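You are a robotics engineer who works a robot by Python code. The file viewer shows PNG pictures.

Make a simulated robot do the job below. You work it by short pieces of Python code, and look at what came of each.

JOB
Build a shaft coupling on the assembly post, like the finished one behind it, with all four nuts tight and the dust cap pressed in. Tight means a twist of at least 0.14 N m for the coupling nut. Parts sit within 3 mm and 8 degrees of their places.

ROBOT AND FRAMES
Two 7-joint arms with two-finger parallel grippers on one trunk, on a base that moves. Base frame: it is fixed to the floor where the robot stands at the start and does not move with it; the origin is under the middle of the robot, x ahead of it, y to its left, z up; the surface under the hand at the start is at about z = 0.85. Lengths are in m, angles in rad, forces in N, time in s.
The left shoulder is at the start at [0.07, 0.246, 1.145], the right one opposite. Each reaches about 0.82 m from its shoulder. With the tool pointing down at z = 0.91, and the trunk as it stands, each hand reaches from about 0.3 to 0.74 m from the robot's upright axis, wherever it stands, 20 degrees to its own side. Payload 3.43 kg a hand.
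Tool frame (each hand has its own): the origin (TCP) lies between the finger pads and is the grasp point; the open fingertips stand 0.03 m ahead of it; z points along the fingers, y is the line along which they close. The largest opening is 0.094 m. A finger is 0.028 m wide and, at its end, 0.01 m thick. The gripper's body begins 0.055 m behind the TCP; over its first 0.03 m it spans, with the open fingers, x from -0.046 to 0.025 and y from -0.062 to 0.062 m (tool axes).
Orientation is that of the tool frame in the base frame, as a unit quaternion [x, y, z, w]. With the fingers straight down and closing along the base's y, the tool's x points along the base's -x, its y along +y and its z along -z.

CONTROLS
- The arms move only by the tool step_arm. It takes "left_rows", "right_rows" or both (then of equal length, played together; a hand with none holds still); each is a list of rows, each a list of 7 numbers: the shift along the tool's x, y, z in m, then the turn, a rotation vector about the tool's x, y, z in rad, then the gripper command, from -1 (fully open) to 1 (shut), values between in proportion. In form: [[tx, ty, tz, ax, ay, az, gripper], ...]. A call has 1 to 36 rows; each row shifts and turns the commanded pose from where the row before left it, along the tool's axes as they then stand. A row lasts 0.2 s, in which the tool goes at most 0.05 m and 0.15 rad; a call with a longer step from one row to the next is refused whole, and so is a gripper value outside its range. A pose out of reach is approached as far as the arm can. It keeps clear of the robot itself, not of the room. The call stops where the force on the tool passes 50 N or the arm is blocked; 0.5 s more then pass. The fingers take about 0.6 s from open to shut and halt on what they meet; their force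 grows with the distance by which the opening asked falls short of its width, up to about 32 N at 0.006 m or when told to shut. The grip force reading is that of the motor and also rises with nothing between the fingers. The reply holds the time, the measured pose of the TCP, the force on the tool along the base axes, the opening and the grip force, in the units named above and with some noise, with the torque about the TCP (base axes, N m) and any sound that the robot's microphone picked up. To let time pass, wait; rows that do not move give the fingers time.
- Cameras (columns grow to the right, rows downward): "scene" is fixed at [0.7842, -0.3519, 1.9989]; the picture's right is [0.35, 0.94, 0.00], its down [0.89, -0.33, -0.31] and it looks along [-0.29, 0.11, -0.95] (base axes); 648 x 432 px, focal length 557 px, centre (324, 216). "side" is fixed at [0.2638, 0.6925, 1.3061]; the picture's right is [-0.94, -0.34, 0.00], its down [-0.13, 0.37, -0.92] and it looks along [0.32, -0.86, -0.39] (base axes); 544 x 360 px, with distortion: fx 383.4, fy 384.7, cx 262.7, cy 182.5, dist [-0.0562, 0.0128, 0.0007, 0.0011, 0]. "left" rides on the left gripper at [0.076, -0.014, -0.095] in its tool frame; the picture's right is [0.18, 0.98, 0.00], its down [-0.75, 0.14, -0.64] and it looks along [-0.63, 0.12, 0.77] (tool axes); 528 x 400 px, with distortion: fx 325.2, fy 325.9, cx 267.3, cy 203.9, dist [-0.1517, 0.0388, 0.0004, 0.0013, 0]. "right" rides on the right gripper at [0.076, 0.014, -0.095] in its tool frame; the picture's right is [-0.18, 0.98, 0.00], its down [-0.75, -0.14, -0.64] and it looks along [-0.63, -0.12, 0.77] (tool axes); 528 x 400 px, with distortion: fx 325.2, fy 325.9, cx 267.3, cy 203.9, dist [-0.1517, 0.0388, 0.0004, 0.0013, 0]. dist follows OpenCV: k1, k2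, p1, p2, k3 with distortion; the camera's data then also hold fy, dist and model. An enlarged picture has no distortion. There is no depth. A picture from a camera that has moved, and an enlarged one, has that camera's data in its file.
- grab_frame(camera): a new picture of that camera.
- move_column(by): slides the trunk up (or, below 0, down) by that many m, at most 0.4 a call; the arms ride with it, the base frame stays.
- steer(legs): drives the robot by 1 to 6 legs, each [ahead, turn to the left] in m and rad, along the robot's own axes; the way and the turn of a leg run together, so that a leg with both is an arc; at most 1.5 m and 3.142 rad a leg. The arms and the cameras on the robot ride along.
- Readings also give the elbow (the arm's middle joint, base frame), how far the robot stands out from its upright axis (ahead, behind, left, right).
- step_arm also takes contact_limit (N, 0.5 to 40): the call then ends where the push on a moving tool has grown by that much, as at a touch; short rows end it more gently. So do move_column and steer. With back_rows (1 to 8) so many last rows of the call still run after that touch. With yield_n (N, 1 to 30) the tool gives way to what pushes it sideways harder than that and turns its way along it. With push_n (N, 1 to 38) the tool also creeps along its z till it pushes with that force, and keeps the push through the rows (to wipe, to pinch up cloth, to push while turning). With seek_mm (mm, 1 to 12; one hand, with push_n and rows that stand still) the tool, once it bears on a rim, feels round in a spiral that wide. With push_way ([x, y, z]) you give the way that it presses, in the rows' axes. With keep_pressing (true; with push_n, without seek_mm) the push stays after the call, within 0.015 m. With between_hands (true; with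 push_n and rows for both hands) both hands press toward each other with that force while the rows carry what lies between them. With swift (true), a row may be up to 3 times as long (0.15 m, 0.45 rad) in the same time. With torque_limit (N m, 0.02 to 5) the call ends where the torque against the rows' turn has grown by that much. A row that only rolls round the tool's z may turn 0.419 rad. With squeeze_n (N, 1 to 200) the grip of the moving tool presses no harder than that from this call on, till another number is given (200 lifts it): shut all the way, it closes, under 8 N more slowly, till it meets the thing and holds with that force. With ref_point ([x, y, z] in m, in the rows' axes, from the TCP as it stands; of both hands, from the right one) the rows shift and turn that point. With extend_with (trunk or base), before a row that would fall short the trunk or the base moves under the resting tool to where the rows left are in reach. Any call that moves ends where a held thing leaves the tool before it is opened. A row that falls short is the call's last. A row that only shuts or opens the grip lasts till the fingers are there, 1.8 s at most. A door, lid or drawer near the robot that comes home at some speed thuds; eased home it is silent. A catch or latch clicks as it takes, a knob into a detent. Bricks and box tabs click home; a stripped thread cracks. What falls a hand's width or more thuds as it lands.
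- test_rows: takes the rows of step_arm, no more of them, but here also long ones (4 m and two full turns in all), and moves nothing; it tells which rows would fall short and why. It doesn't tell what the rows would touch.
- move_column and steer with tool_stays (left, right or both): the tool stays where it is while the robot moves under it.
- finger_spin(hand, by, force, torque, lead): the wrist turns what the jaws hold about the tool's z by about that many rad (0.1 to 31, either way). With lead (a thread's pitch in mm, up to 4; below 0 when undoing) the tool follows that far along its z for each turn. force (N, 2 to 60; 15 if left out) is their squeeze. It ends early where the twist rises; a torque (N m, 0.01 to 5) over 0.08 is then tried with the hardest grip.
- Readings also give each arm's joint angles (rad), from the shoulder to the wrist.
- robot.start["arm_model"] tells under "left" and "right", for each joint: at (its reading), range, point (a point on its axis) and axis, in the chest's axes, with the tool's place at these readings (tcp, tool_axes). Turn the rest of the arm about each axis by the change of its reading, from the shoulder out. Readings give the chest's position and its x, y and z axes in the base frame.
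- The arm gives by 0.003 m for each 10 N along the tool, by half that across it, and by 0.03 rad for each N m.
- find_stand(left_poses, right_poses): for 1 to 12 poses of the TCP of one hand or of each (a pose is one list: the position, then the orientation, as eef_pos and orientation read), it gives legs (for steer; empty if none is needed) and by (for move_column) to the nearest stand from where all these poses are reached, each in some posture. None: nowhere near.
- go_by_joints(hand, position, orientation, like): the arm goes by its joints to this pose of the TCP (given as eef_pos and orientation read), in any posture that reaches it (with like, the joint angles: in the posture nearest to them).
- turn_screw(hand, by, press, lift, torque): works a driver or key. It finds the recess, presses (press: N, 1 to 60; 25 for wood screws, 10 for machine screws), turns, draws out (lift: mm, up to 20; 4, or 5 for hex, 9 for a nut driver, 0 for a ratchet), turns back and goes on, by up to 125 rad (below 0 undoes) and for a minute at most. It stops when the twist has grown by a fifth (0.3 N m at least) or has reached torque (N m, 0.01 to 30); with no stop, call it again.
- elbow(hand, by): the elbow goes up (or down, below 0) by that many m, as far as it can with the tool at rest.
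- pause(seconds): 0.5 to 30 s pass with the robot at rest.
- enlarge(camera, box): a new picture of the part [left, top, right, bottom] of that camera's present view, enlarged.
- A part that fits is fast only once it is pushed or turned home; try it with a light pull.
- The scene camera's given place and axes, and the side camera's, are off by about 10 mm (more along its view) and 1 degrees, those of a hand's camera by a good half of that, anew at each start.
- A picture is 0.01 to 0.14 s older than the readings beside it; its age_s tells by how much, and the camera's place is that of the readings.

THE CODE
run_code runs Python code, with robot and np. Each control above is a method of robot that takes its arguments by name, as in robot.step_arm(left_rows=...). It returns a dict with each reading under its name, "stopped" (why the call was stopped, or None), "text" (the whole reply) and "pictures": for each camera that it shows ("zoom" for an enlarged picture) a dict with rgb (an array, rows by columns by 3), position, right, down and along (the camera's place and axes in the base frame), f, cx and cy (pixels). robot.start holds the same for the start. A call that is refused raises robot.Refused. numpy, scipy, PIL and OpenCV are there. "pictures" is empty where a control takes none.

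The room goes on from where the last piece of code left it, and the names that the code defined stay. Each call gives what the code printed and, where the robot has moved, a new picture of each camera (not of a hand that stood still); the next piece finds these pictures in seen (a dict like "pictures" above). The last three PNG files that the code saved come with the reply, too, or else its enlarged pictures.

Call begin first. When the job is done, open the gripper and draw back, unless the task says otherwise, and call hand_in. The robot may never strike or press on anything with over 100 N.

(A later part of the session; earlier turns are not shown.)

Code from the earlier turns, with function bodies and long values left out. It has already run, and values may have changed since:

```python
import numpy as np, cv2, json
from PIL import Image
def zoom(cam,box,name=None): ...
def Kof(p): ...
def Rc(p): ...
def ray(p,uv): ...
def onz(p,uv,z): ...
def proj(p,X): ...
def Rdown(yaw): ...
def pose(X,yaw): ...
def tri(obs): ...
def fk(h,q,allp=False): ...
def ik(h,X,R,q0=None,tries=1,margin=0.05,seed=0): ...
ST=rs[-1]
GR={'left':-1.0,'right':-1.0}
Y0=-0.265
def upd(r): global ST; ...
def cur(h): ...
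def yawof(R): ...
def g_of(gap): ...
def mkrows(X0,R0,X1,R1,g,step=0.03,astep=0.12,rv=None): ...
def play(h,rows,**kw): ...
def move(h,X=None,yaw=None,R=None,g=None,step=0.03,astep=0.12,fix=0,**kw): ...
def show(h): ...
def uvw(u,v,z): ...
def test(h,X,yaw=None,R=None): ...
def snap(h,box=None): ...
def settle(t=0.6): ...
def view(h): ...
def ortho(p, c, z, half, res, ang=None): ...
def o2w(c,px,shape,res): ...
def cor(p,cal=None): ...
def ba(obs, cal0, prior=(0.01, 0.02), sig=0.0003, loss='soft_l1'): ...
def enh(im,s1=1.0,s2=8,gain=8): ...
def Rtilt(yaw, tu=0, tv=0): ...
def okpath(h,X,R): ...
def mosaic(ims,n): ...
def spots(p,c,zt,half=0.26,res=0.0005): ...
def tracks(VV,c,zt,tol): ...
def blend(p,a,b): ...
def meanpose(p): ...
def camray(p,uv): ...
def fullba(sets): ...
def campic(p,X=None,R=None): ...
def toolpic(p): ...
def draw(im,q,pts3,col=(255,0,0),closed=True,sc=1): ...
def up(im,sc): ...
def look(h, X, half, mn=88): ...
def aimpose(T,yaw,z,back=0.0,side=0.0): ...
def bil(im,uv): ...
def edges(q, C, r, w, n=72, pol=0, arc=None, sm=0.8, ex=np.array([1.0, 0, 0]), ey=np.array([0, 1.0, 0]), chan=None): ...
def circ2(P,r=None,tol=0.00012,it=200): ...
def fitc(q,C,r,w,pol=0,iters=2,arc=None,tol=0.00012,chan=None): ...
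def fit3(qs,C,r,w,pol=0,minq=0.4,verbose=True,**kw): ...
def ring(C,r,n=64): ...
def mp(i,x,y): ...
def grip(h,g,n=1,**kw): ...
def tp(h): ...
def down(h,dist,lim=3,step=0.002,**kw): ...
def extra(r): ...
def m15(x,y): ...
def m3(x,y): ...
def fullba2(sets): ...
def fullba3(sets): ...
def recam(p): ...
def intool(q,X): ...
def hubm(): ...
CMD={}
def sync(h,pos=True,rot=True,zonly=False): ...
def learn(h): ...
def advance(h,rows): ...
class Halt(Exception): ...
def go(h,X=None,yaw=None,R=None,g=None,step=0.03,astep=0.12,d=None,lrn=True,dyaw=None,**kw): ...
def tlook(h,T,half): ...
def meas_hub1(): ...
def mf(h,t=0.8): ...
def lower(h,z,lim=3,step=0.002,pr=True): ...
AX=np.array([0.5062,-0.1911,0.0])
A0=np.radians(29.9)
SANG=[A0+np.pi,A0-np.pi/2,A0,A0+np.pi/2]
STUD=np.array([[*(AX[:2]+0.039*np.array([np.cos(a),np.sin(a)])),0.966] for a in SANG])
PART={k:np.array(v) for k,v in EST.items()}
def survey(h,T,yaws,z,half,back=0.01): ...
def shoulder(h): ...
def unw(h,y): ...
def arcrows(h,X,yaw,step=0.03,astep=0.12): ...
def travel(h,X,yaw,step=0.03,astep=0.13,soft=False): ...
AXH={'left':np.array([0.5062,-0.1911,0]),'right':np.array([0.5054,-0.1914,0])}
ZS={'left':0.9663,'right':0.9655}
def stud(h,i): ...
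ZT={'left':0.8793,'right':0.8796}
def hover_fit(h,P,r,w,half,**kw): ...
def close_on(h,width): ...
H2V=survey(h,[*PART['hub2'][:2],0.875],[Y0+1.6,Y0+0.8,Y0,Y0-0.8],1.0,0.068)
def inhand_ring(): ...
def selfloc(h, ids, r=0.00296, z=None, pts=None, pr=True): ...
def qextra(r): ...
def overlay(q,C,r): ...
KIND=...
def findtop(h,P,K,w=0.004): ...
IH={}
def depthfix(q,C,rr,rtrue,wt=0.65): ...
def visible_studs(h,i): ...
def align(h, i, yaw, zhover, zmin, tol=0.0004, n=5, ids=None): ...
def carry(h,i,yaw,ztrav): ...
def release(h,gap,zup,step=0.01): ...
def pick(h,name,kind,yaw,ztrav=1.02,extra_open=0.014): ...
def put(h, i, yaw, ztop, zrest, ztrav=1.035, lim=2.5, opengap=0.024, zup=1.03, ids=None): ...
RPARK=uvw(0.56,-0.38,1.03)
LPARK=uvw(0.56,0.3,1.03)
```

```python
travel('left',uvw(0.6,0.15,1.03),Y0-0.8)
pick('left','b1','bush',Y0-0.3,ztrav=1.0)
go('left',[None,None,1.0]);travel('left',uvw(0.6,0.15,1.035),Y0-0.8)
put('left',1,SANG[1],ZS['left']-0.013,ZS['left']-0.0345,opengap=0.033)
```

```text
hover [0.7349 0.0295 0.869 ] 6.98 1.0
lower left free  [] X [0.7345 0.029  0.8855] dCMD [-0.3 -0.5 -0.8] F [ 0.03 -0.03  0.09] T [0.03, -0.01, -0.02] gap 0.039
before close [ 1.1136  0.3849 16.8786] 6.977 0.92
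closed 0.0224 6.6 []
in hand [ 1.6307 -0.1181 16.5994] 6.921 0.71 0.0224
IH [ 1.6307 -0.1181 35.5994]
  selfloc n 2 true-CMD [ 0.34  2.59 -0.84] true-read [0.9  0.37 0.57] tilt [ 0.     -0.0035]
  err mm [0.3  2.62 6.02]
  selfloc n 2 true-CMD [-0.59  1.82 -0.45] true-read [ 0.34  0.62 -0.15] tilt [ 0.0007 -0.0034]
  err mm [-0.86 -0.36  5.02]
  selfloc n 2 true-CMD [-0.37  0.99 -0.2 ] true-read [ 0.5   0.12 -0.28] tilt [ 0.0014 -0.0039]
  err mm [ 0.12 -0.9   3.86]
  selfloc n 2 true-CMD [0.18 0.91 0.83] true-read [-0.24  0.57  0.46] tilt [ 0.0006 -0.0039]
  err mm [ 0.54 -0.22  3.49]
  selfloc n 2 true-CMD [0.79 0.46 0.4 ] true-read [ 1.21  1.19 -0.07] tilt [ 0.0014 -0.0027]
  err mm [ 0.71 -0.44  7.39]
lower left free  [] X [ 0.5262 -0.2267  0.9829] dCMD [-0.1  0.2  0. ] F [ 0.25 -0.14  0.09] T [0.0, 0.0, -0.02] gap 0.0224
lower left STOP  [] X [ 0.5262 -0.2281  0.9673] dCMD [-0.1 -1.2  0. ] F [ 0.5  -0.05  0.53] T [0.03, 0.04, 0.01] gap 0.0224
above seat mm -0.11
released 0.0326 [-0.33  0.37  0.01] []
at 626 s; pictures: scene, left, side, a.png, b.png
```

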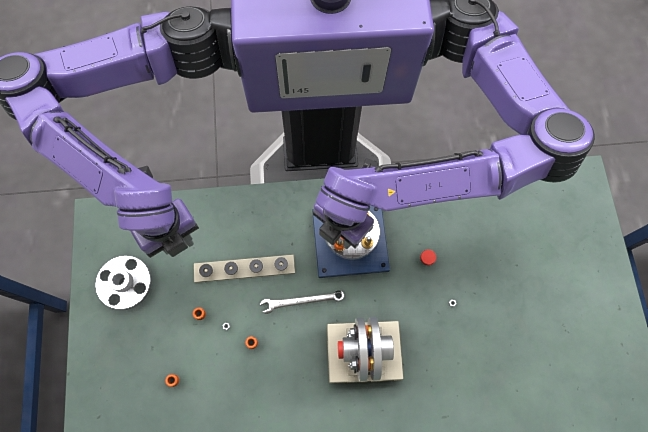

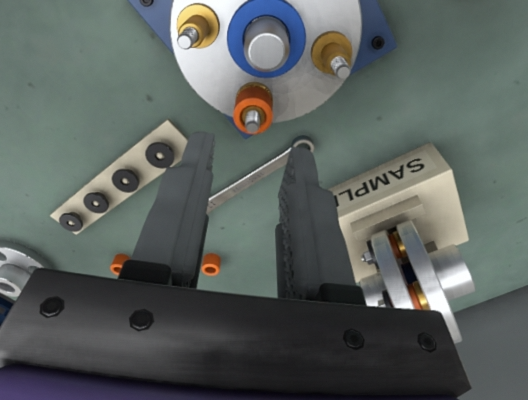

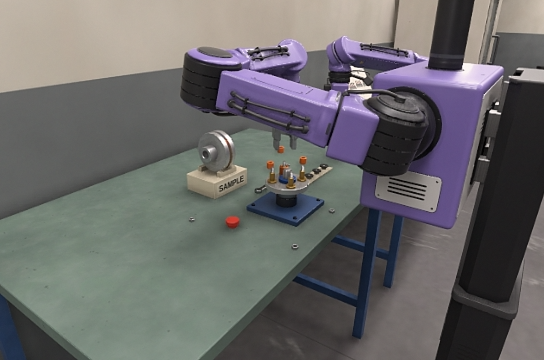

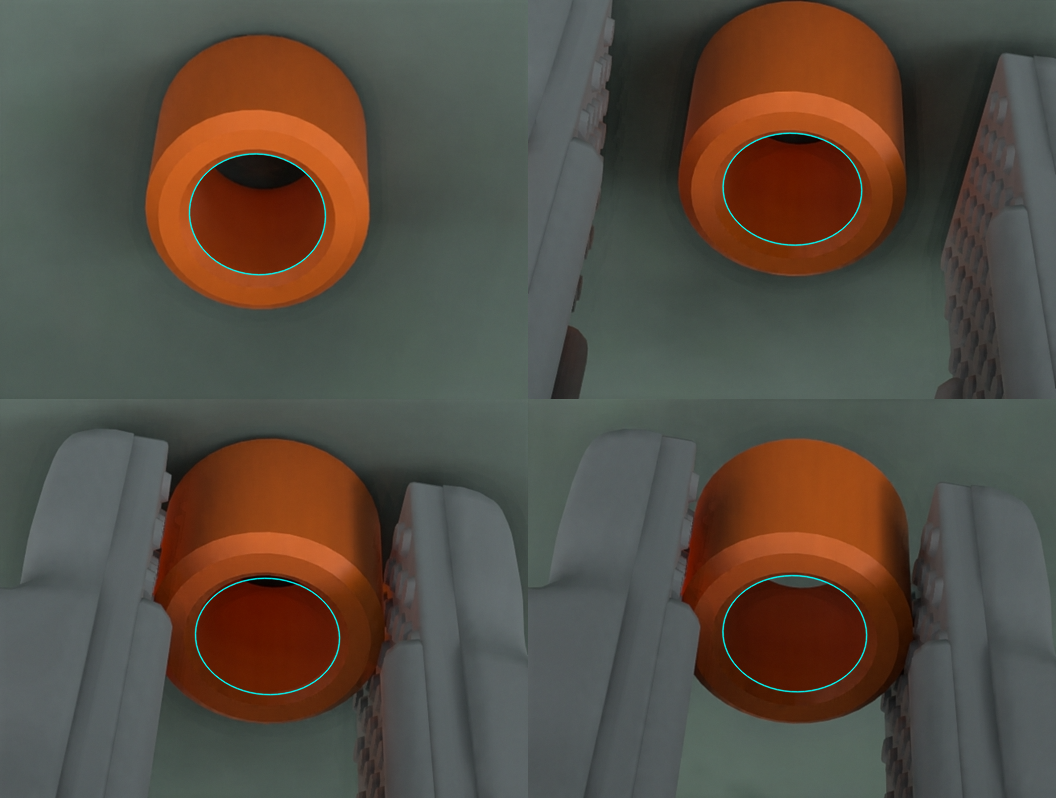

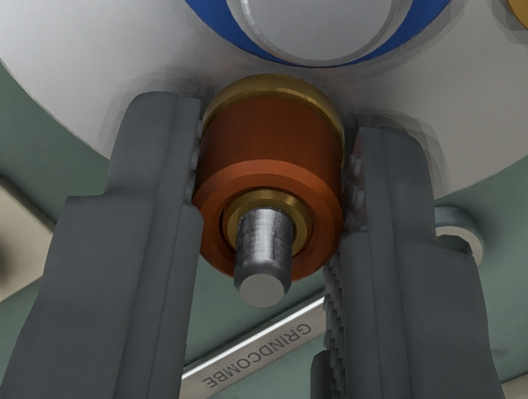

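```python
travel('left',LPARK,Y0-0.5)
def align(h,i,yaw,zhover,zmin,tol=0.0005,n=6,ids=None,T=None,gain=0.6):
    T=stud(h,i) if T is None else T;tg=T-Rdown(yaw).apply(IH[h])
    go(h,[tg[0],tg[1],zhover+0.004],yaw);settle(1.0);go(h,[tg[0],tg[1],zhover],yaw);settle(1.0)
    for k in range(n):
        settle(0.5)
        res=selfloc(h,visible_studs(h,i) if ids is None else ids)
        if res is None: raise Halt('no stud seen')
        Xt,Rt=res;e=(Xt+Rt.apply(IH[h])-T);print('  err mm',(e*1000).round(2))
        if np.linalg.norm(e[:2])<tol: return e
        if k==n-1: break
        z=CMD[h][0][2]-0.0013
        if z<zmin: z=zhover
        go(h,[CMD[h][0][0]-gain*e[0],CMD[h][0][1]-gain*e[1],z],lrn=False)
    return e
pick('right','b2','bush',Y0+0.5,ztrav=1.0)
go('right',[None,None,1.0]);travel('right',uvw(0.58,-0.25,1.035),Y0+0.8)
put('right',3,SANG[3],ZS['right']-0.013,ZS['right']-0.0345,opengap=0.033)
```

```text
hover [ 0.5459 -0.5359  0.869 ] 6.92 1.0
lower right free  [] X [ 0.545  -0.5345  0.8875] dCMD [-0.8  1.3  0.9] F [-0.1  -0.18  0.01] T [0.01, 0.02, 0.01] gap 0.0368
before close [ 0.1477 -0.7726 18.0695] 6.914 0.93
closed 0.0224 8.7 []
in hand [-0.0834 -0.0178 18.4321] 6.936 0.61 0.0224
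IH [-0.0834 -0.0178 37.4321]
  selfloc n 2 true-CMD [1.51 0.4  0.6 ] true-read [ 0.49  0.46 -0.1 ] tilt [ 0.0001 -0.0003]
  err mm [1.57 0.35 7.66]
  selfloc n 2 true-CMD [1.08 0.81 0.1 ] true-read [-0.06 -0.7  -0.64] tilt [ 0.0001 -0.0005]
  err mm [0.2  0.54 5.86]
  selfloc n 2 true-CMD [0.99 0.42 0.12] true-read [ 0.44 -0.1  -0.01] tilt [ 0.0005 -0.0009]
  err mm [ 0.   -0.19  4.57]
lower right free  [] X [ 0.4853 -0.158   0.9832] dCMD [ 0.2  0.4 -0.7] F [ 0.19  0.29 -0.19] T [-0.01, 0.03, 0.01] gap 0.0224
lower right STOP  [] X [ 0.4857 -0.1581  0.9684] dCMD [0.6 0.3 0. ] F [-0.1  -0.1   0.13] T [-0.02, 0.0, 0.0] gap 0.0224
above seat mm -0.04
released 0.0331 [-0.15 -0.02  0.18] []
at 668 s; pictures: scene, right, left, side, a.png, b.png
```

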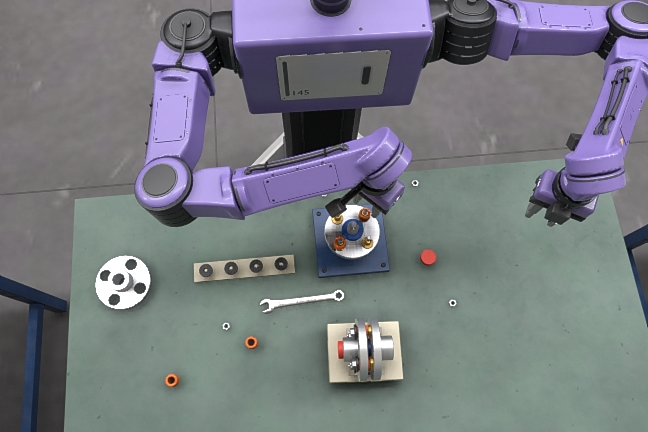

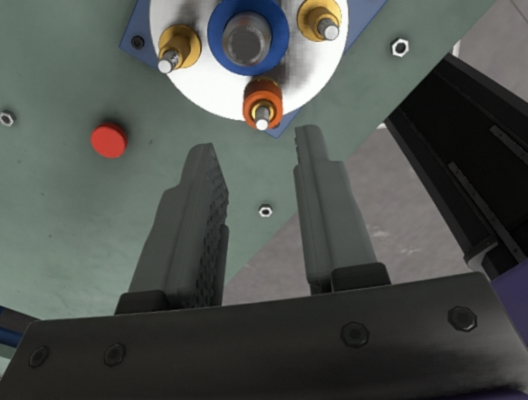

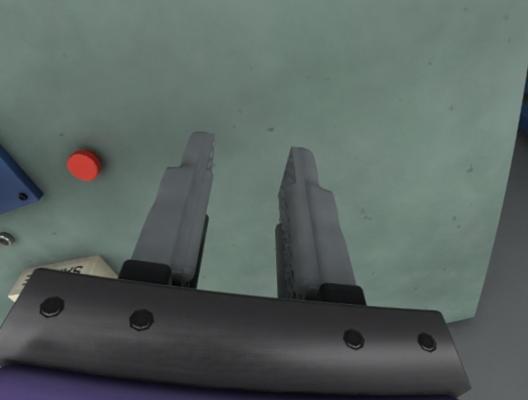

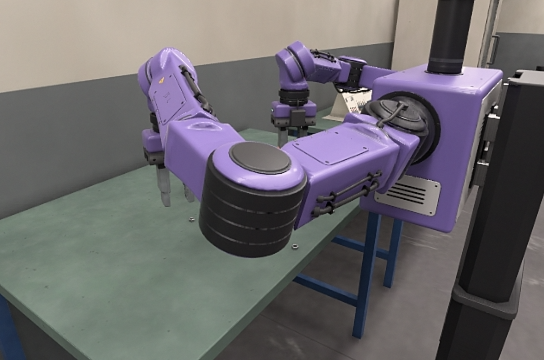

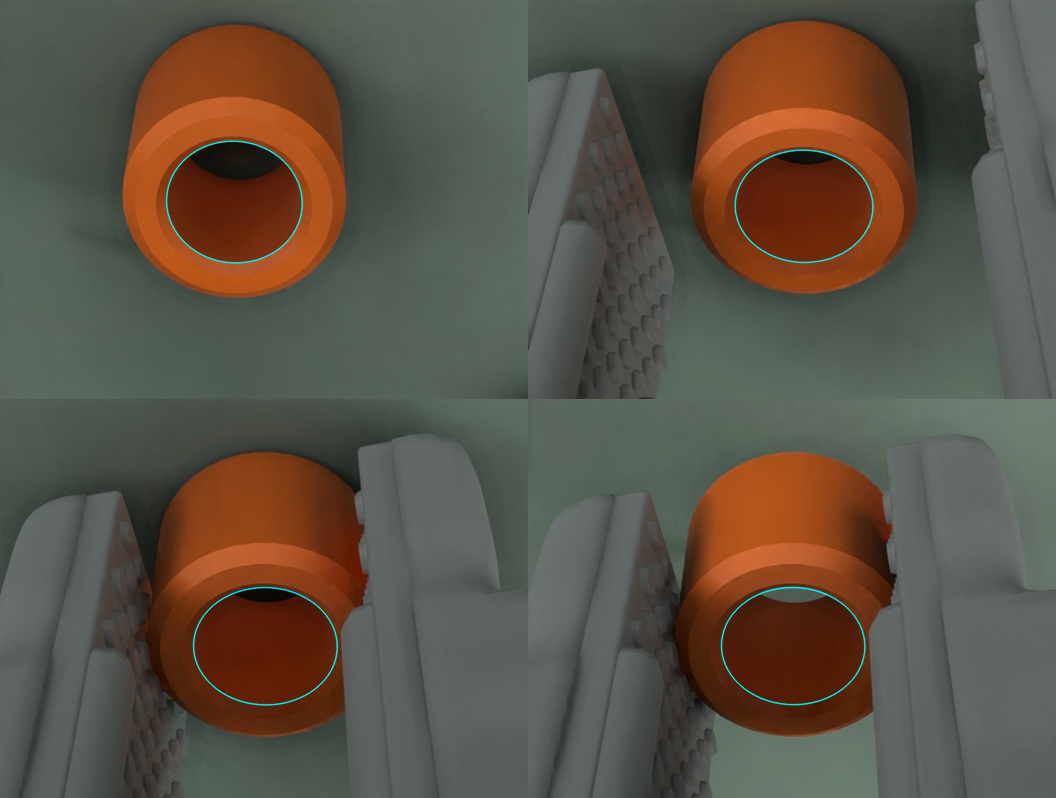

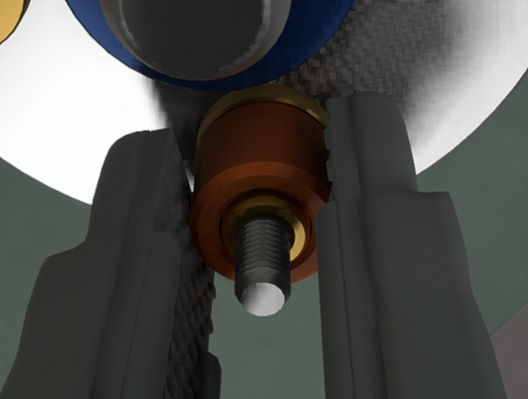

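```python
travel('right',uvw(0.58,-0.27,1.03),Y0+0.4)
pick('right','b3','bush',Y0,ztrav=1.0)
go('right',[None,None,1.0]);travel('right',uvw(0.58,-0.25,1.035),Y0+0.4)
put('right',2,SANG[2],ZS['right']-0.013,ZS['right']-0.0345,opengap=0.033)
```

```text
hover [ 0.6369 -0.4545  0.869 ] 6.94 1.0
lower right free  [] X [ 0.6367 -0.4538  0.8858] dCMD [-0.3  0.6 -0.8] F [ 0.29 -0.08  0.03] T [0.04, -0.01, 0.02] gap 0.0382
before close [-0.7468 -0.084  17.203 ] 6.963 0.93
closed 0.0222 8.2 []
in hand [-0.4393  0.0609 17.0761] 7.215 0.85 0.0222
IH [-0.6564  0.     36.0761]
  selfloc n 2 true-CMD [ 0.04  0.88 -0.49] true-read [-0.21  0.35  0.18] tilt [-0.0012  0.0014]
  err mm [0.02 0.96 6.43]
  selfloc n 2 true-CMD [-0.16  0.67 -0.38] true-read [-0.65  0.43 -0.41] tilt [-0.0018  0.0003]
  err mm [-0.21  0.14  5.25]
lower right free  [] X [ 0.538  -0.1713  0.982 ] dCMD [-0.4  1.6 -0.6] F [ 0.19 -0.02  0.07] T [-0.02, 0.0, 0.0] gap 0.0222
lower right STOP  [] X [ 0.5377 -0.1727  0.9666] dCMD [-0.8  0.2  0. ] F [-0.12 -0.42  0.77] T [0.01, -0.02, 0.01] gap 0.0222
above seat mm -0.49
released 0.0332 [-0.02 -0.28  0.1 ] []
at 711 s; pictures: scene, right, side, a.png, b.png
```

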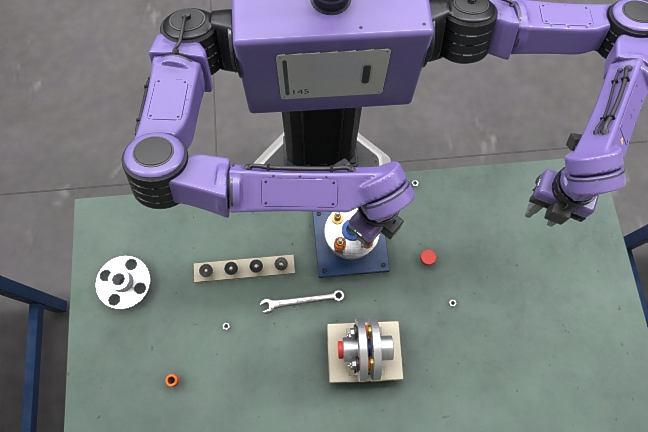

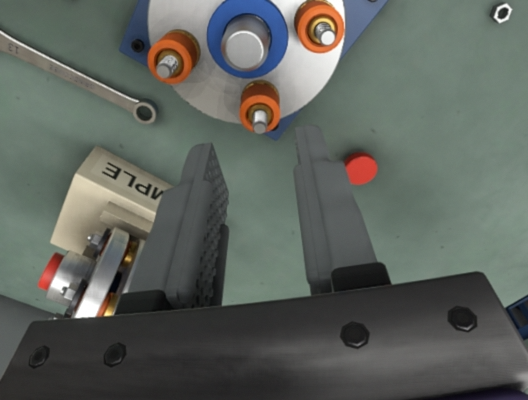

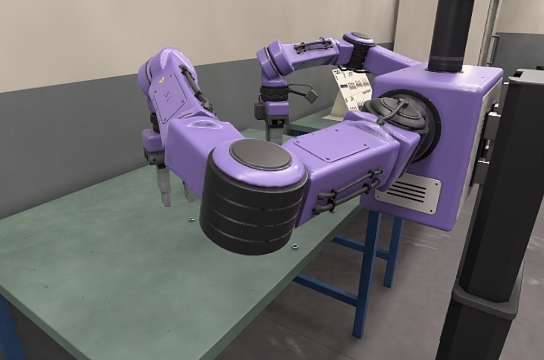

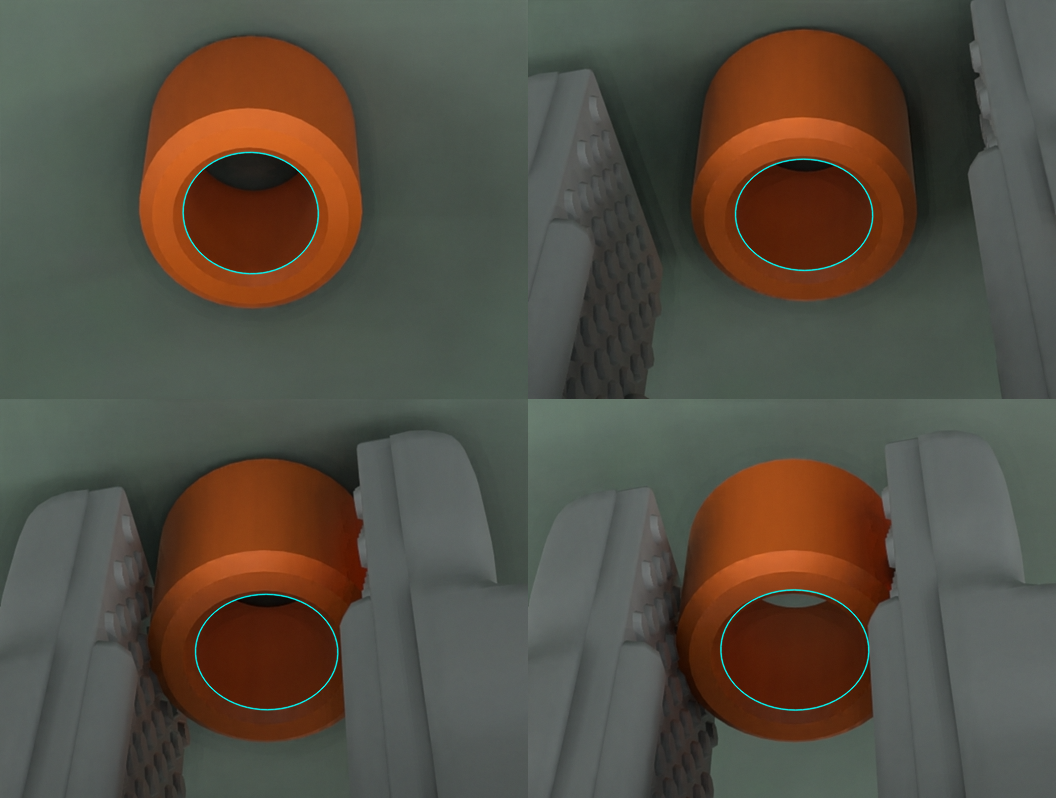

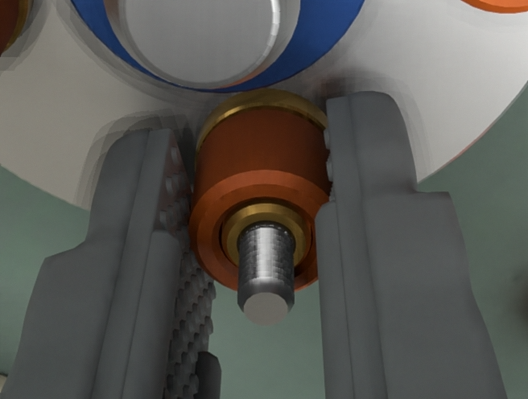

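```python
travel('right',uvw(0.58,-0.27,1.03),Y0+0.4)
pick('right','b4','bush',Y0,ztrav=1.0)
go('right',[None,None,1.0]);travel('right',uvw(0.58,-0.27,1.035),Y0+1.6)
put('right',0,SANG[0],ZS['right']-0.013,ZS['right']-0.0345,opengap=0.033)
```

```text
hover [ 0.6542 -0.6223  0.869 ] 6.95 1.0
lower right free  [] X [ 0.6549 -0.6219  0.8853] dCMD [ 0.6  0.2 -1.3] F [-0.09 -0.09 -0.17] T [0.0, -0.01, 0.01] gap 0.0385
before close [ 1.1647  0.4971 16.9558] 6.967 0.93
closed 0.0226 6.5 []
in hand [ 1.1051 -0.0768 16.7902] 7.999 0.64 0.0226
IH [ 1.2798  0.     35.7902]
  selfloc n 2 true-CMD [ 1.2   1.1  -1.36] true-read [ 0.36  0.85 -0.48] tilt [ 0.0005 -0.0038]
  err mm [1.27 0.98 5.56]
  selfloc n 2 true-CMD [ 0.78  1.17 -1.26] true-read [0.65 0.81 0.39] tilt [ 0.0011 -0.0034]
  err mm [0.11 0.48 4.35]
lower right free  [] X [ 0.4706 -0.2131  0.9806] dCMD [ 0.6 -1.2 -1.7] F [-0.12  0.05 -0.02] T [0.03, 0.02, -0.01] gap 0.0226
lower right STOP  [] X [ 0.4691 -0.2116  0.9665] dCMD [-0.9  0.4  0. ] F [-0.13 -0.41  0.22] T [-0.01, -0.01, -0.02] gap 0.0226
above seat mm -0.33
released 0.0334 [ 0.14 -0.1   0.17] []
at 755 s; pictures: scene, right, side, a.png, b.png
```

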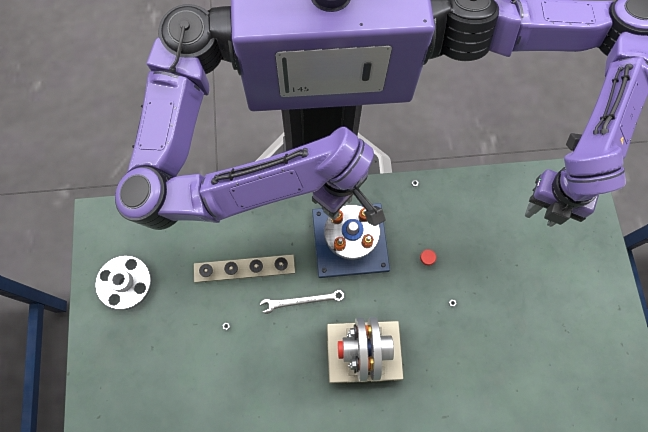

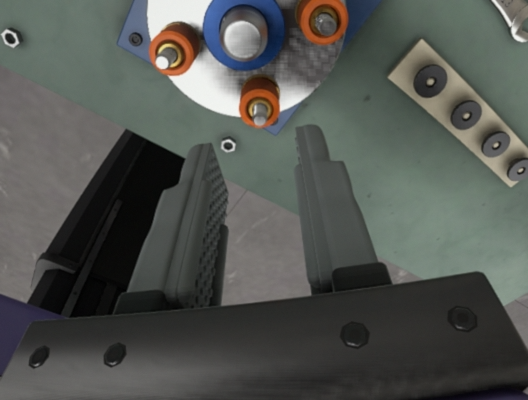

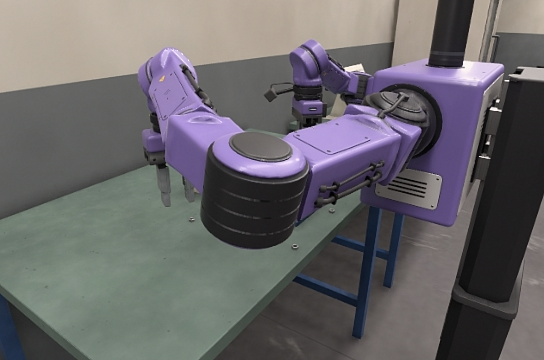

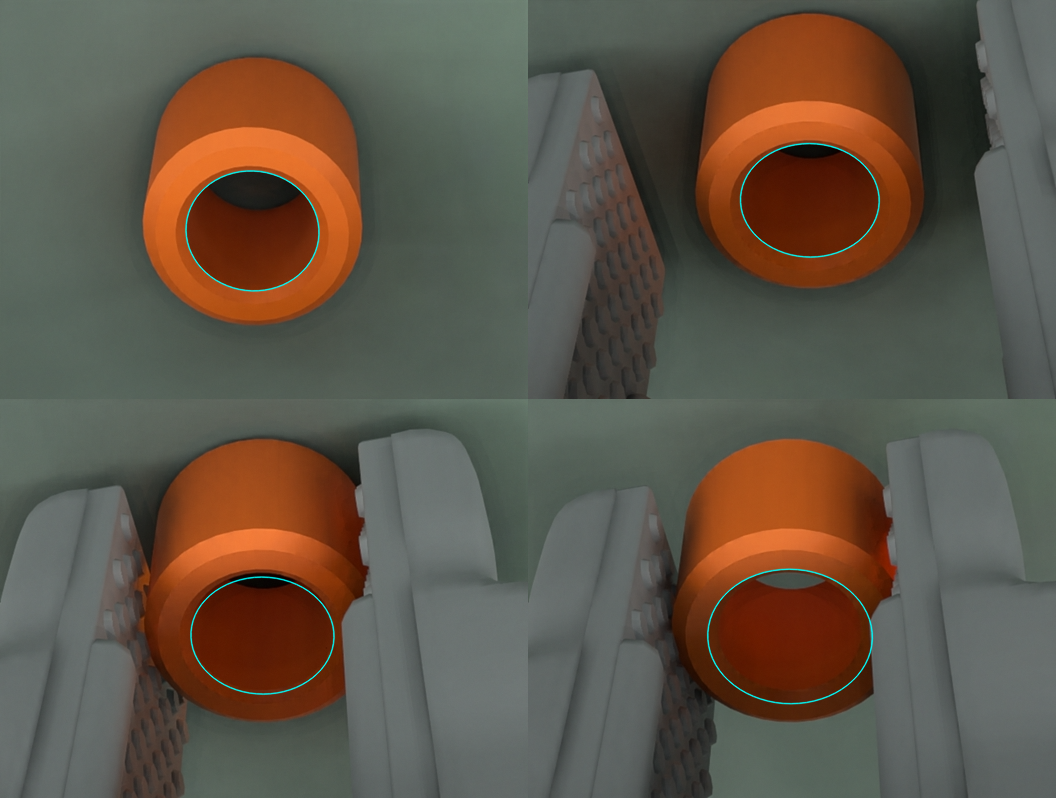

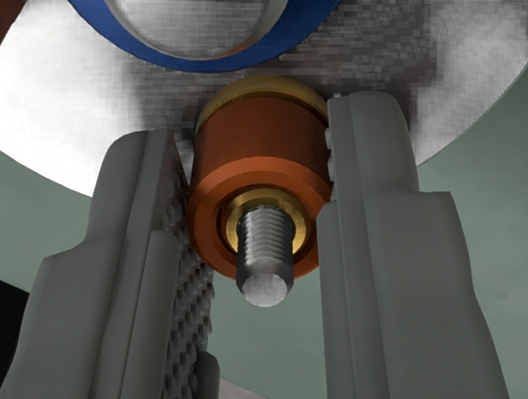

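```python
offs=[(0,0),(528,0),(0,400),(528,400)]
X,e=tri([(H2V[i],mp(i,*xy)) for i,xy in enumerate([(254,229),(787,237),(265,634),(802,627)])]);print(X,e)
B2,_=fit3(H2V,X,0.0122,0.0015);fit3(H2V,B2,0.021,0.002);F2,_=fit3(H2V,[B2[0],B2[1],0.864],0.055,0.003,tol=0.0002)
hs=[onz(H2V[2],mp(2,*xy),F2[2]) for xy in[(291,499),(165,582),(359,628)]]
HO=[fit3(H2V,x,0.0123,0.002,minq=0.6,tol=0.0002)[0] for x in hs]
for x in HO: print(np.linalg.norm((x-F2)[:2]),np.degrees(np.arctan2(*(x-F2)[1::-1])))
h='right';ims=[]
for yw in(Y0+3.1,Y0+1.6,Y0):
    travel(h,aimpose(AX,yw,1.03,0.03),yw);settle();ims.append(look(h,[*AX[:2],0.94],0.055)['rgb'])
Image.fromarray(mosaic(ims,3)).save('a.png')
```

```text
[ 0.4299 -0.6646  0.8889] [0.0002 0.0002 0.0004 0.0003]
  X [ 0.4299 -0.6647  0.8898] r [12.7768 11.8267 11.8485 11.7849] res [0.4534 0.2781 0.4721 0.3106] q [np.float64(0.85), np.float64(0.89), np.float64(0.96), np.float64(0.75)]
  X [ 0.43   -0.6648  0.8904] r [20.8224 20.8694 20.8698 20.7351] res [0.1611 0.1401 0.4305 0.3084] q [np.float64(0.76), np.float64(0.69), np.float64(0.75), np.float64(0.75)]
  X [ 0.4299 -0.6647  0.8645] r [54.669  54.7607 55.2473 54.4911] res [0.2718 0.0455 0.5158 0.3464] q [np.float64(0.83), np.float64(0.83), np.float64(0.75), np.float64(0.85)]
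  X [ 0.4002 -0.64    0.8645] r [12.3383 12.1731 12.1488 12.2172] res [0.2096 0.3355 0.3234 0.3854] q [np.float64(0.92), np.float64(0.97), np.float64(1.0), np.float64(0.97)]
  X [ 0.4051 -0.6944  0.8642] r [12.364  12.1019 12.1192 12.1943] res [0.3614 0.2727 0.4306 0.354 ] q [np.float64(0.86), np.float64(1.0), np.float64(1.0), np.float64(0.85)]
  X [ 0.4547 -0.635   0.8644] r [12.3606 12.0851 12.028  12.0401] res [0.1875 0.1938 0.3104 0.2263] q [np.float64(0.65), np.float64(0.75), np.float64(1.0), np.float64(1.0)]
0.03862108532359528 140.13561047315764
0.03866633461794551 -129.78381289034945
0.03870832076124766 50.12747787688578
at 765 s; pictures: scene, right, side, a.png
```

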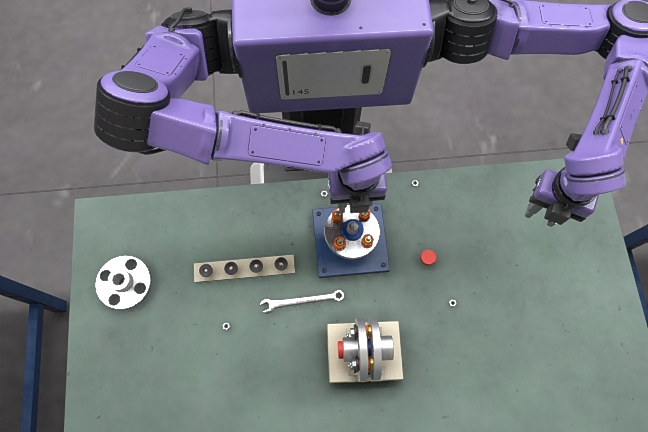

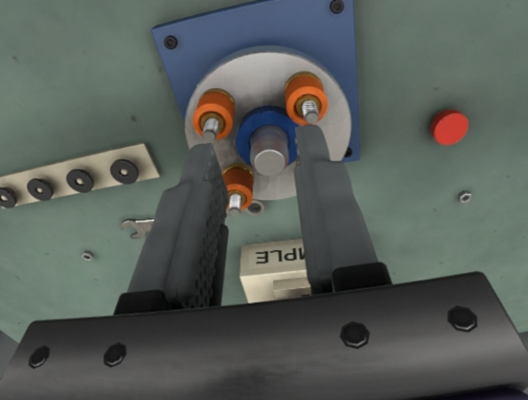

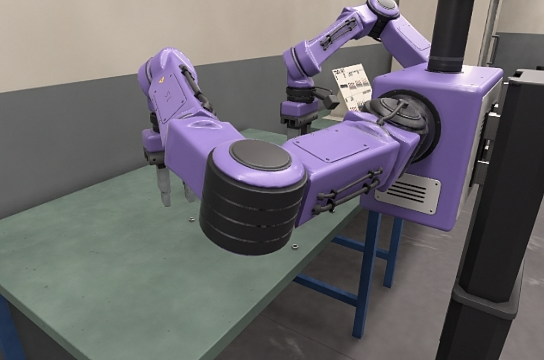

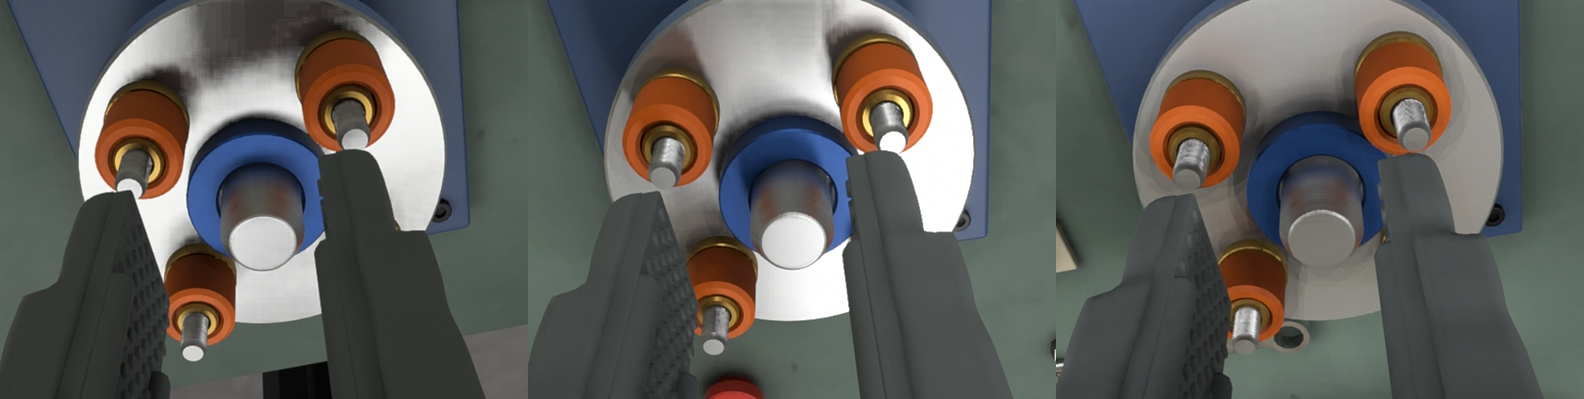

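```python
H2=np.array([0.4299,-0.6647,0.890]);yp=np.radians(5.15)
GR[h]=g_of(0.06)
travel(h,uvw(0.58,-0.3,1.03),Y0+0.2);travel(h,[H2[0],H2[1],1.0],yp)
go(h,[H2[0],H2[1],0.93]);settle(1.5)
q=look(h,[*H2[:2],0.88],0.05);print(fitc(q,H2,0.0118,0.002)[:3],q['TX'])
st,X,F=lower(h,ZT[h]+0.019,lim=3)
def meas_hub2(zb):
    qt=tlook(h,[0.005,0,zb+0.012],0.06);im=qt['rgb'].copy()
    q2=tlook(h,[0,0,zb],0.025)
    c,rr,ql,_=fitc(q2,[0,0,zb+0.0007],0.0118,0.002);c,rr,ql,_=fitc(q2,c,0.0118,0.0004);print('bore',c*1000,rr*1000,ql);draw(im,qt,ring(c,rr))
    c0,rr,ql,_=fitc(qt,[c[0],c[1],zb+0.026],0.0546,0.002,tol=0.0002);print('rim',c0*1000,rr*1000,ql);draw(im,qt,ring(c0,rr))
    hh=[]
    for sg in(-1,1):
        P=[c0[0]+0.0274,c0[1]+sg*0.0274,zb+0.026];q3=tlook(h,P,0.018)
        c1,rr,ql,_=fitc(q3,P,0.0121,0.002);c1,rr,ql,_=fitc(q3,c1,0.0121,0.0005);print('hole',c1*1000,rr*1000,ql);hh.append(c1)
        if rr>0: draw(im,qt,ring(c1,rr))
    d=hh[1]-hh[0];print('spacing',np.linalg.norm(d)*1000,'angle deg',np.degrees(np.arctan2(-d[0],d[1])))
    return c,c0,hh,im
zb=X[2]-0.890
m0=meas_hub2(zb)
grip(h,g_of(0.046),squeeze_n=5)
for s in(5,12,22):
    r=grip(h,1.0,n=4,squeeze_n=s);print(s,ST[h+'_finger_gap'],ST[h+'_grip_force'],qextra(r))
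m1=meas_hub2(zb)
go(h,d=[0,0,0.012],step=0.004);print(mf(h),ST[h+'_finger_gap'])
m2=meas_hub2(zb)
Image.fromarray(mosaic([m0[3],m1[3],m2[3]],3)).save('a.png')
```

```text
(array([ 0.4292, -0.6641,  0.89  ]), np.float64(0.01175856354427782), np.float64(0.8888888888888888)) [ 0.4309 -0.6647  0.93  ]
lower right free  [] X [ 0.4298 -0.6644  0.8983] dCMD [-0.1  0.3 -0.3] F [0.08 0.02 0.19] T [0.06, -0.03, -0.04] gap 0.0594
bore [0.8512 0.4489 9.0172] 11.77455590657858 0.7222222222222222
rim [ 0.613   0.1064 34.3172] 54.44160283701518 0.5833333333333334
hole [ 27.9581 -26.7359  34.3172] 12.0130072387168 0.8611111111111112
hole [27.8991 27.6225 34.3172] 11.986503949720023 0.875
spacing 54.35847478971318 angle deg 0.06224476079974339
5 0.0436 6.6 []
12 0.0435 12.6 []
22 0.0436 18.9 []
bore [0.8121 0.1098 9.0172] 11.81613123930112 0.7361111111111112
rim [ 0.6372 -0.1492 34.3172] 54.51945518329768 0.5694444444444444
hole [ 27.9888 -27.1135  34.3172] 12.028866824070331 0.7222222222222222
hole [27.9536 27.3675 34.3172] 12.009669889518793 0.8888888888888888
spacing 54.48101356014341 angle deg 0.03696192182877373
[-0.39  0.11 -3.54] 0.0436
bore [0.8154 0.1046 9.0172] 11.814105118416444 0.8888888888888888
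rim [ 0.6684 -0.1215 34.3172] 54.52332366891023 0.6666666666666666
hole [ 27.9636 -27.1398  34.3172] 12.011347911907286 0.8472222222222222
hole [27.953  27.3649 34.3172] 12.010009178468062 0.8888888888888888
spacing 54.50475585679205 angle deg 0.011060227641377313
at 783 s; pictures: scene, right, side, a.png
```

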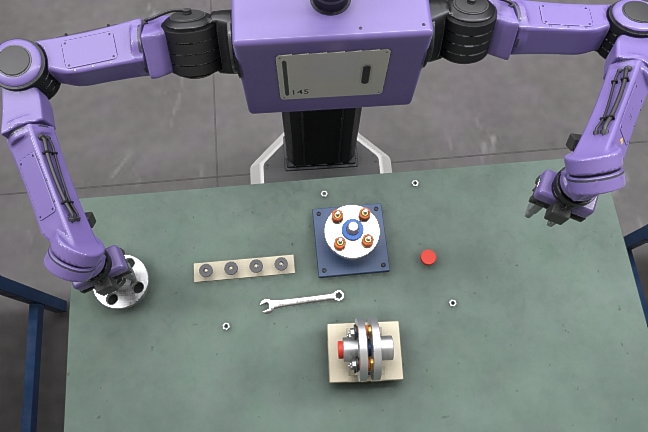

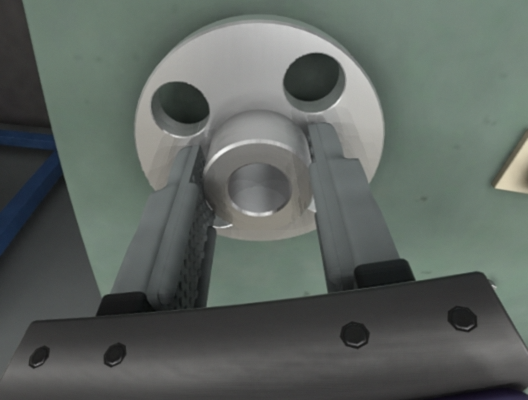

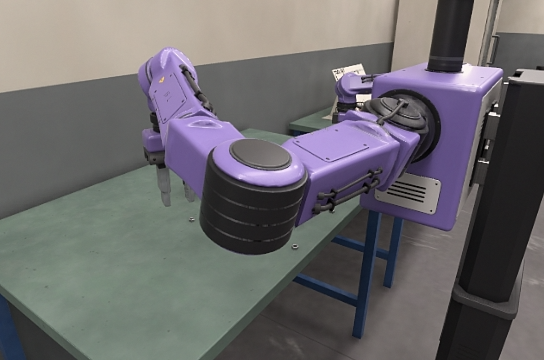

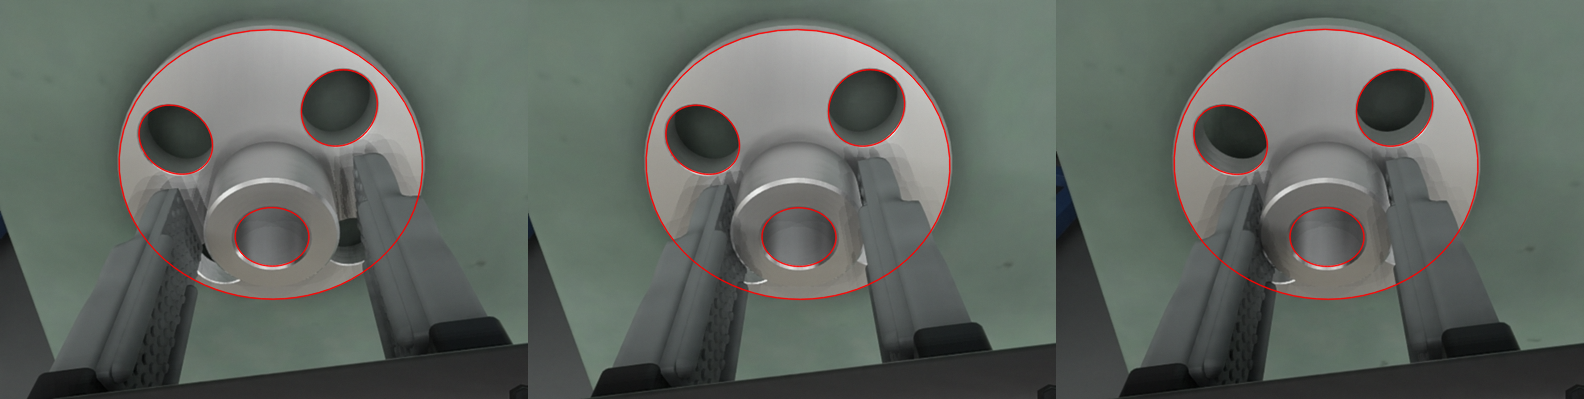

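```python
IH[h]=np.array([0.0002,0.0,0.0492]);yw=A0-np.pi/4-0.0005
go(h,[None,None,1.045],step=0.02)
travel(h,uvw(0.57,-0.27,1.045),Y0+0.1,step=0.02);travel(h,[*AXH[h][:2],1.045],yw,step=0.02)
m3_=meas_hub2(zb)
T=np.r_[AXH[h][:2],ZS[h]]
e=align(h,None,yw,1.017,1.011,ids=[0,3],T=T,tol=0.0004)
qt=tlook(h,[0.005,0,0.03],0.06);Image.fromarray(qt['rgb']).save('a.png');show(h)
```

```text
bore [0.783  0.0909 9.0172] 11.810774517571032 0.6944444444444444
rim [ 0.6016 -0.097  34.3172] 54.515675646254074 0.8055555555555556
hole [ 28.1133 -27.0908  34.3172] 12.174923492209006 0.8888888888888888
hole [28.1192 27.452  34.3172] 12.16440393569622 0.8611111111111112
spacing 54.542793870729376 angle deg -0.006223459678034826
  selfloc n 2 true-CMD [-0.84 -0.02  0.27] true-read [ 0.51 -0.26  0.1 ] tilt [0.001  0.0034]
  err mm [-0.87  0.16  2.58]
  selfloc n 2 true-CMD [-0.65  0.08  0.22] true-read [ 0.1  -0.44  0.54] tilt [0.0016 0.004 ]
  err mm [-0.13  0.2   1.23]
right X [ 0.5055 -0.191   1.017 ] yaw -0.261 zax [ 0.0025  0.0037 -1.    ] F [0.2, -1.1, -4.1] T [0.01, -0.02, -0.01] gap 0.0436 gf 19.0 q [2.194, 0.248, 1.206, 1.909, -0.616, -1.452, 1.852] chestz 1.1466
at 799 s; pictures: scene, right, side, a.png
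```

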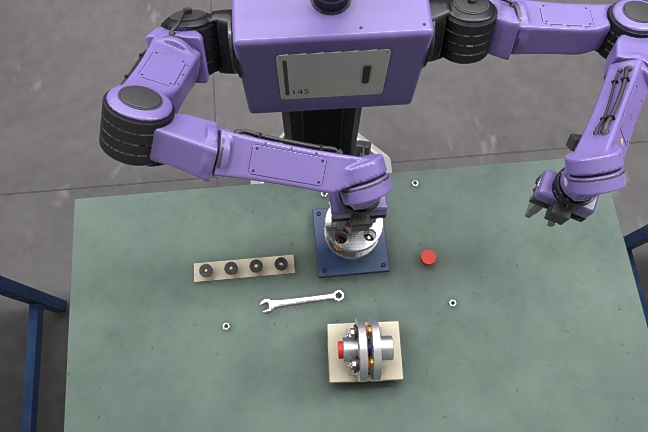

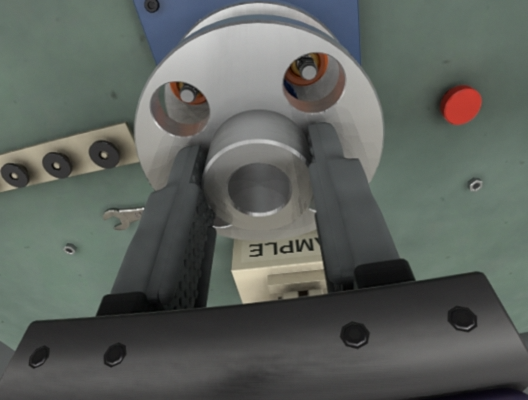

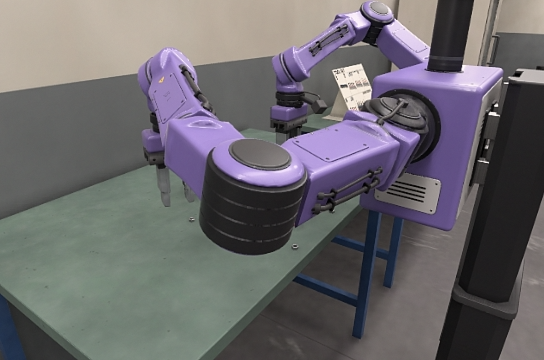

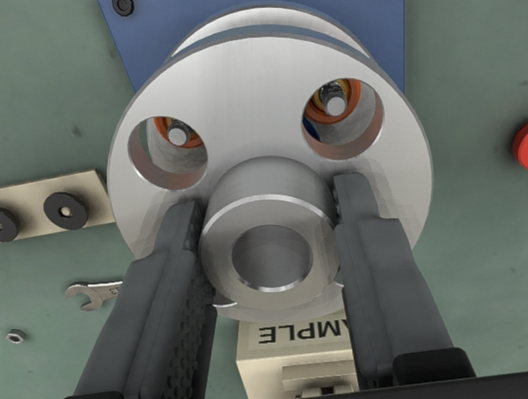

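```python
for z in(1.003,0.995,0.980):
    st,X,F=lower(h,z,lim=5,step=0.001)
    if st: break
print('above seat',X[2]-0.9837)
qt=tlook(h,[0.005,0,0.03],0.06);Image.fromarray(qt['rgb']).save('a.png');show(h)
```

```text
lower right free  [] X [ 0.5059 -0.1915  1.0017] dCMD [-0.1  0.  -1.3] F [-0.21 -0.15 -3.54] T [-0.01, -0.02, 0.03] gap 0.0436
lower right free  [] X [ 0.505  -0.1911  0.9944] dCMD [-1.   0.5 -0.6] F [ 0.68  0.1  -3.63] T [0.02, -0.02, -0.01] gap 0.0436
lower right STOP  [] X [ 0.5068 -0.1913  0.984 ] dCMD [0.8 0.3 0. ] F [-0.4   0.01 -2.66] T [0.02, 0.02, 0.02] gap 0.0436
above seat 0.00028353354347721016
right X [ 0.507  -0.1903  0.985 ] yaw -0.261 zax [-0.0045 -0.0034 -1.    ] F [-0.7, 0.2, -2.4] T [0.02, 0.02, 0.02] gap 0.0436 gf 18.7 q [2.143, 0.22, 1.164, 1.916, -0.7, -1.388, 1.855] chestz 1.1456
at 810 s; pictures: scene, right, side, a.png
```

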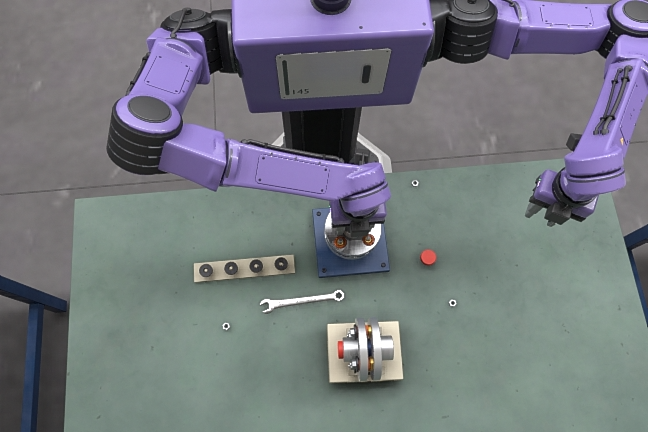

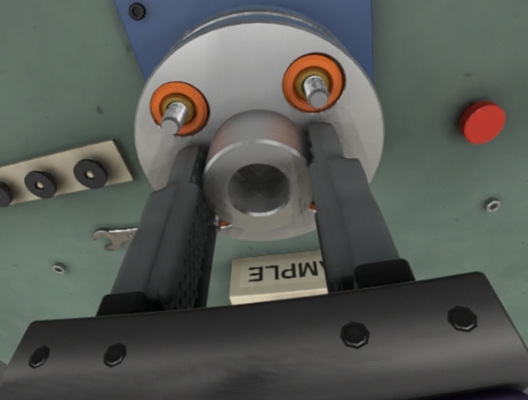

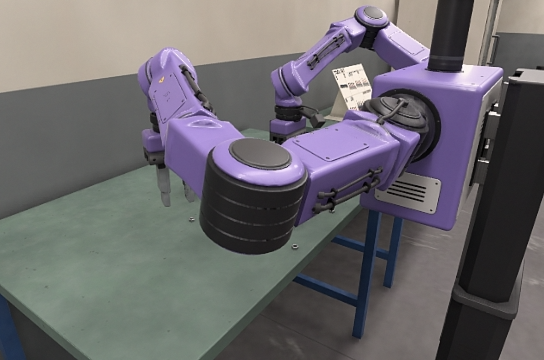

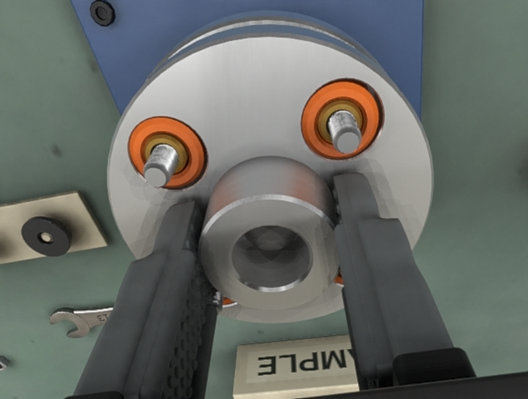

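```python
r=upd(robot.step_arm(right_rows=[[0,0,0,0,0,0,1.0]]*6,push_n=9));print(qextra(r));show(h);print(r.get('right_mean force'))
grip(h,g_of(0.052));sync(h,rot=False);print(mf(h))
go(h,[None,None,1.03],step=0.01);GR[h]=-1.0
SVR=[[] for i in range(4)];AVR=[]
for dy in(0,0.8,1.6,2.4,3.1):
    travel(h,aimpose(AX,Y0+dy,1.035,0.02),Y0+dy)
    settle(0.8);AVR.append(look('right',[*AX[:2],0.955],0.06))
    for i in range(4): SVR[i].append(look('right',STUD[i],0.008))
for i in range(4):
    try: fit3(SVR[i],stud(h,i),0.003,0.0012,minq=0.75);print(stud(h,i))
    except Exception as ex: print(ex)
FL2,_=fit3(AVR,[*AXH[h][:2],0.9485],0.0546,0.002,tol=0.0002);BO2,_=fit3(AVR,[*AXH[h][:2],0.9745],0.0208,0.0015)
Image.fromarray(mosaic([p['rgb'] for p in AVR],3)).save('a.png')
travel(h,uvw(0.57,-0.25,1.03),Y0+1.6)
WV=survey(h,[*PART['w3'][:2],0.863],[Y0+1.6,Y0+0.8,Y0,Y0-0.8],0.95,0.022)
Image.fromarray(mosaic([p['rgb'] for p in WV],2)).save('b.png')
```

```text
[]
right X [ 0.507  -0.1903  0.9849] yaw -0.261 zax [-0.0037  0.0025 -1.    ] F [-0.6, -2.5, 4.4] T [0.05, 0.05, -0.03] gap 0.0436 gf 18.4 q [2.143, 0.22, 1.162, 1.915, -0.702, -1.384, 1.852] chestz 1.1461
[-0.61, -1.08, 4.44]
[0.04 0.29 0.34]
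  X [ 0.4716 -0.2105  0.9659] r [2.9501 2.965  2.9695 2.9716 2.9608] res [0.6238 0.3728 0.1677 0.7168 0.9922] q [np.float64(0.93), np.float64(0.97), np.float64(1.0), np.float64(1.0), np.float64(0.97)]
[ 0.4718 -0.2107  0.9655]
  X [ 0.5244 -0.2251  0.9659] r [2.9467 2.9645 2.9672 2.9661 2.9298] res [0.5832 0.3714 0.2062 0.6977 0.9789] q [np.float64(0.94), np.float64(0.89), np.float64(0.94), np.float64(1.0), np.float64(0.92)]
[ 0.5247 -0.225   0.9655]
  X [ 0.539  -0.1723  0.966 ] r [2.952  2.9448 2.9713 2.9749 2.9483] res [0.4668 0.3534 0.3259 0.7356 1.0571] q [np.float64(1.0), np.float64(0.94), np.float64(0.93), np.float64(1.0), np.float64(1.0)]
[ 0.539  -0.1721  0.9655]
  X [ 0.4861 -0.1577  0.966 ] r [2.9489 2.9617 2.9572 2.994  2.9664] res [0.5003 0.3766 0.2614 0.7457 1.0184] q [np.float64(0.93), np.float64(0.89), np.float64(1.0), np.float64(0.94), np.float64(0.79)]
[ 0.4861 -0.1578  0.9655]
  X [ 0.506  -0.191   0.9499] r [54.5731 54.665  54.809  54.8569 54.5738] res [0.4278 0.4715 0.2733 0.782  0.8884] q [np.float64(0.82), np.float64(0.76), np.float64(0.93), np.float64(0.9), np.float64(0.97)]
  X [ 0.5059 -0.1909  0.9753] r [21.6709 20.9374 21.0471 21.0269 20.8784] res [0.5728 0.3739 0.4316 0.8069 0.9863] q [np.float64(0.72), np.float64(0.9), np.float64(0.79), np.float64(0.76), np.float64(0.92)]
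at 839 s; pictures: scene, right, side, a.png, b.png
```

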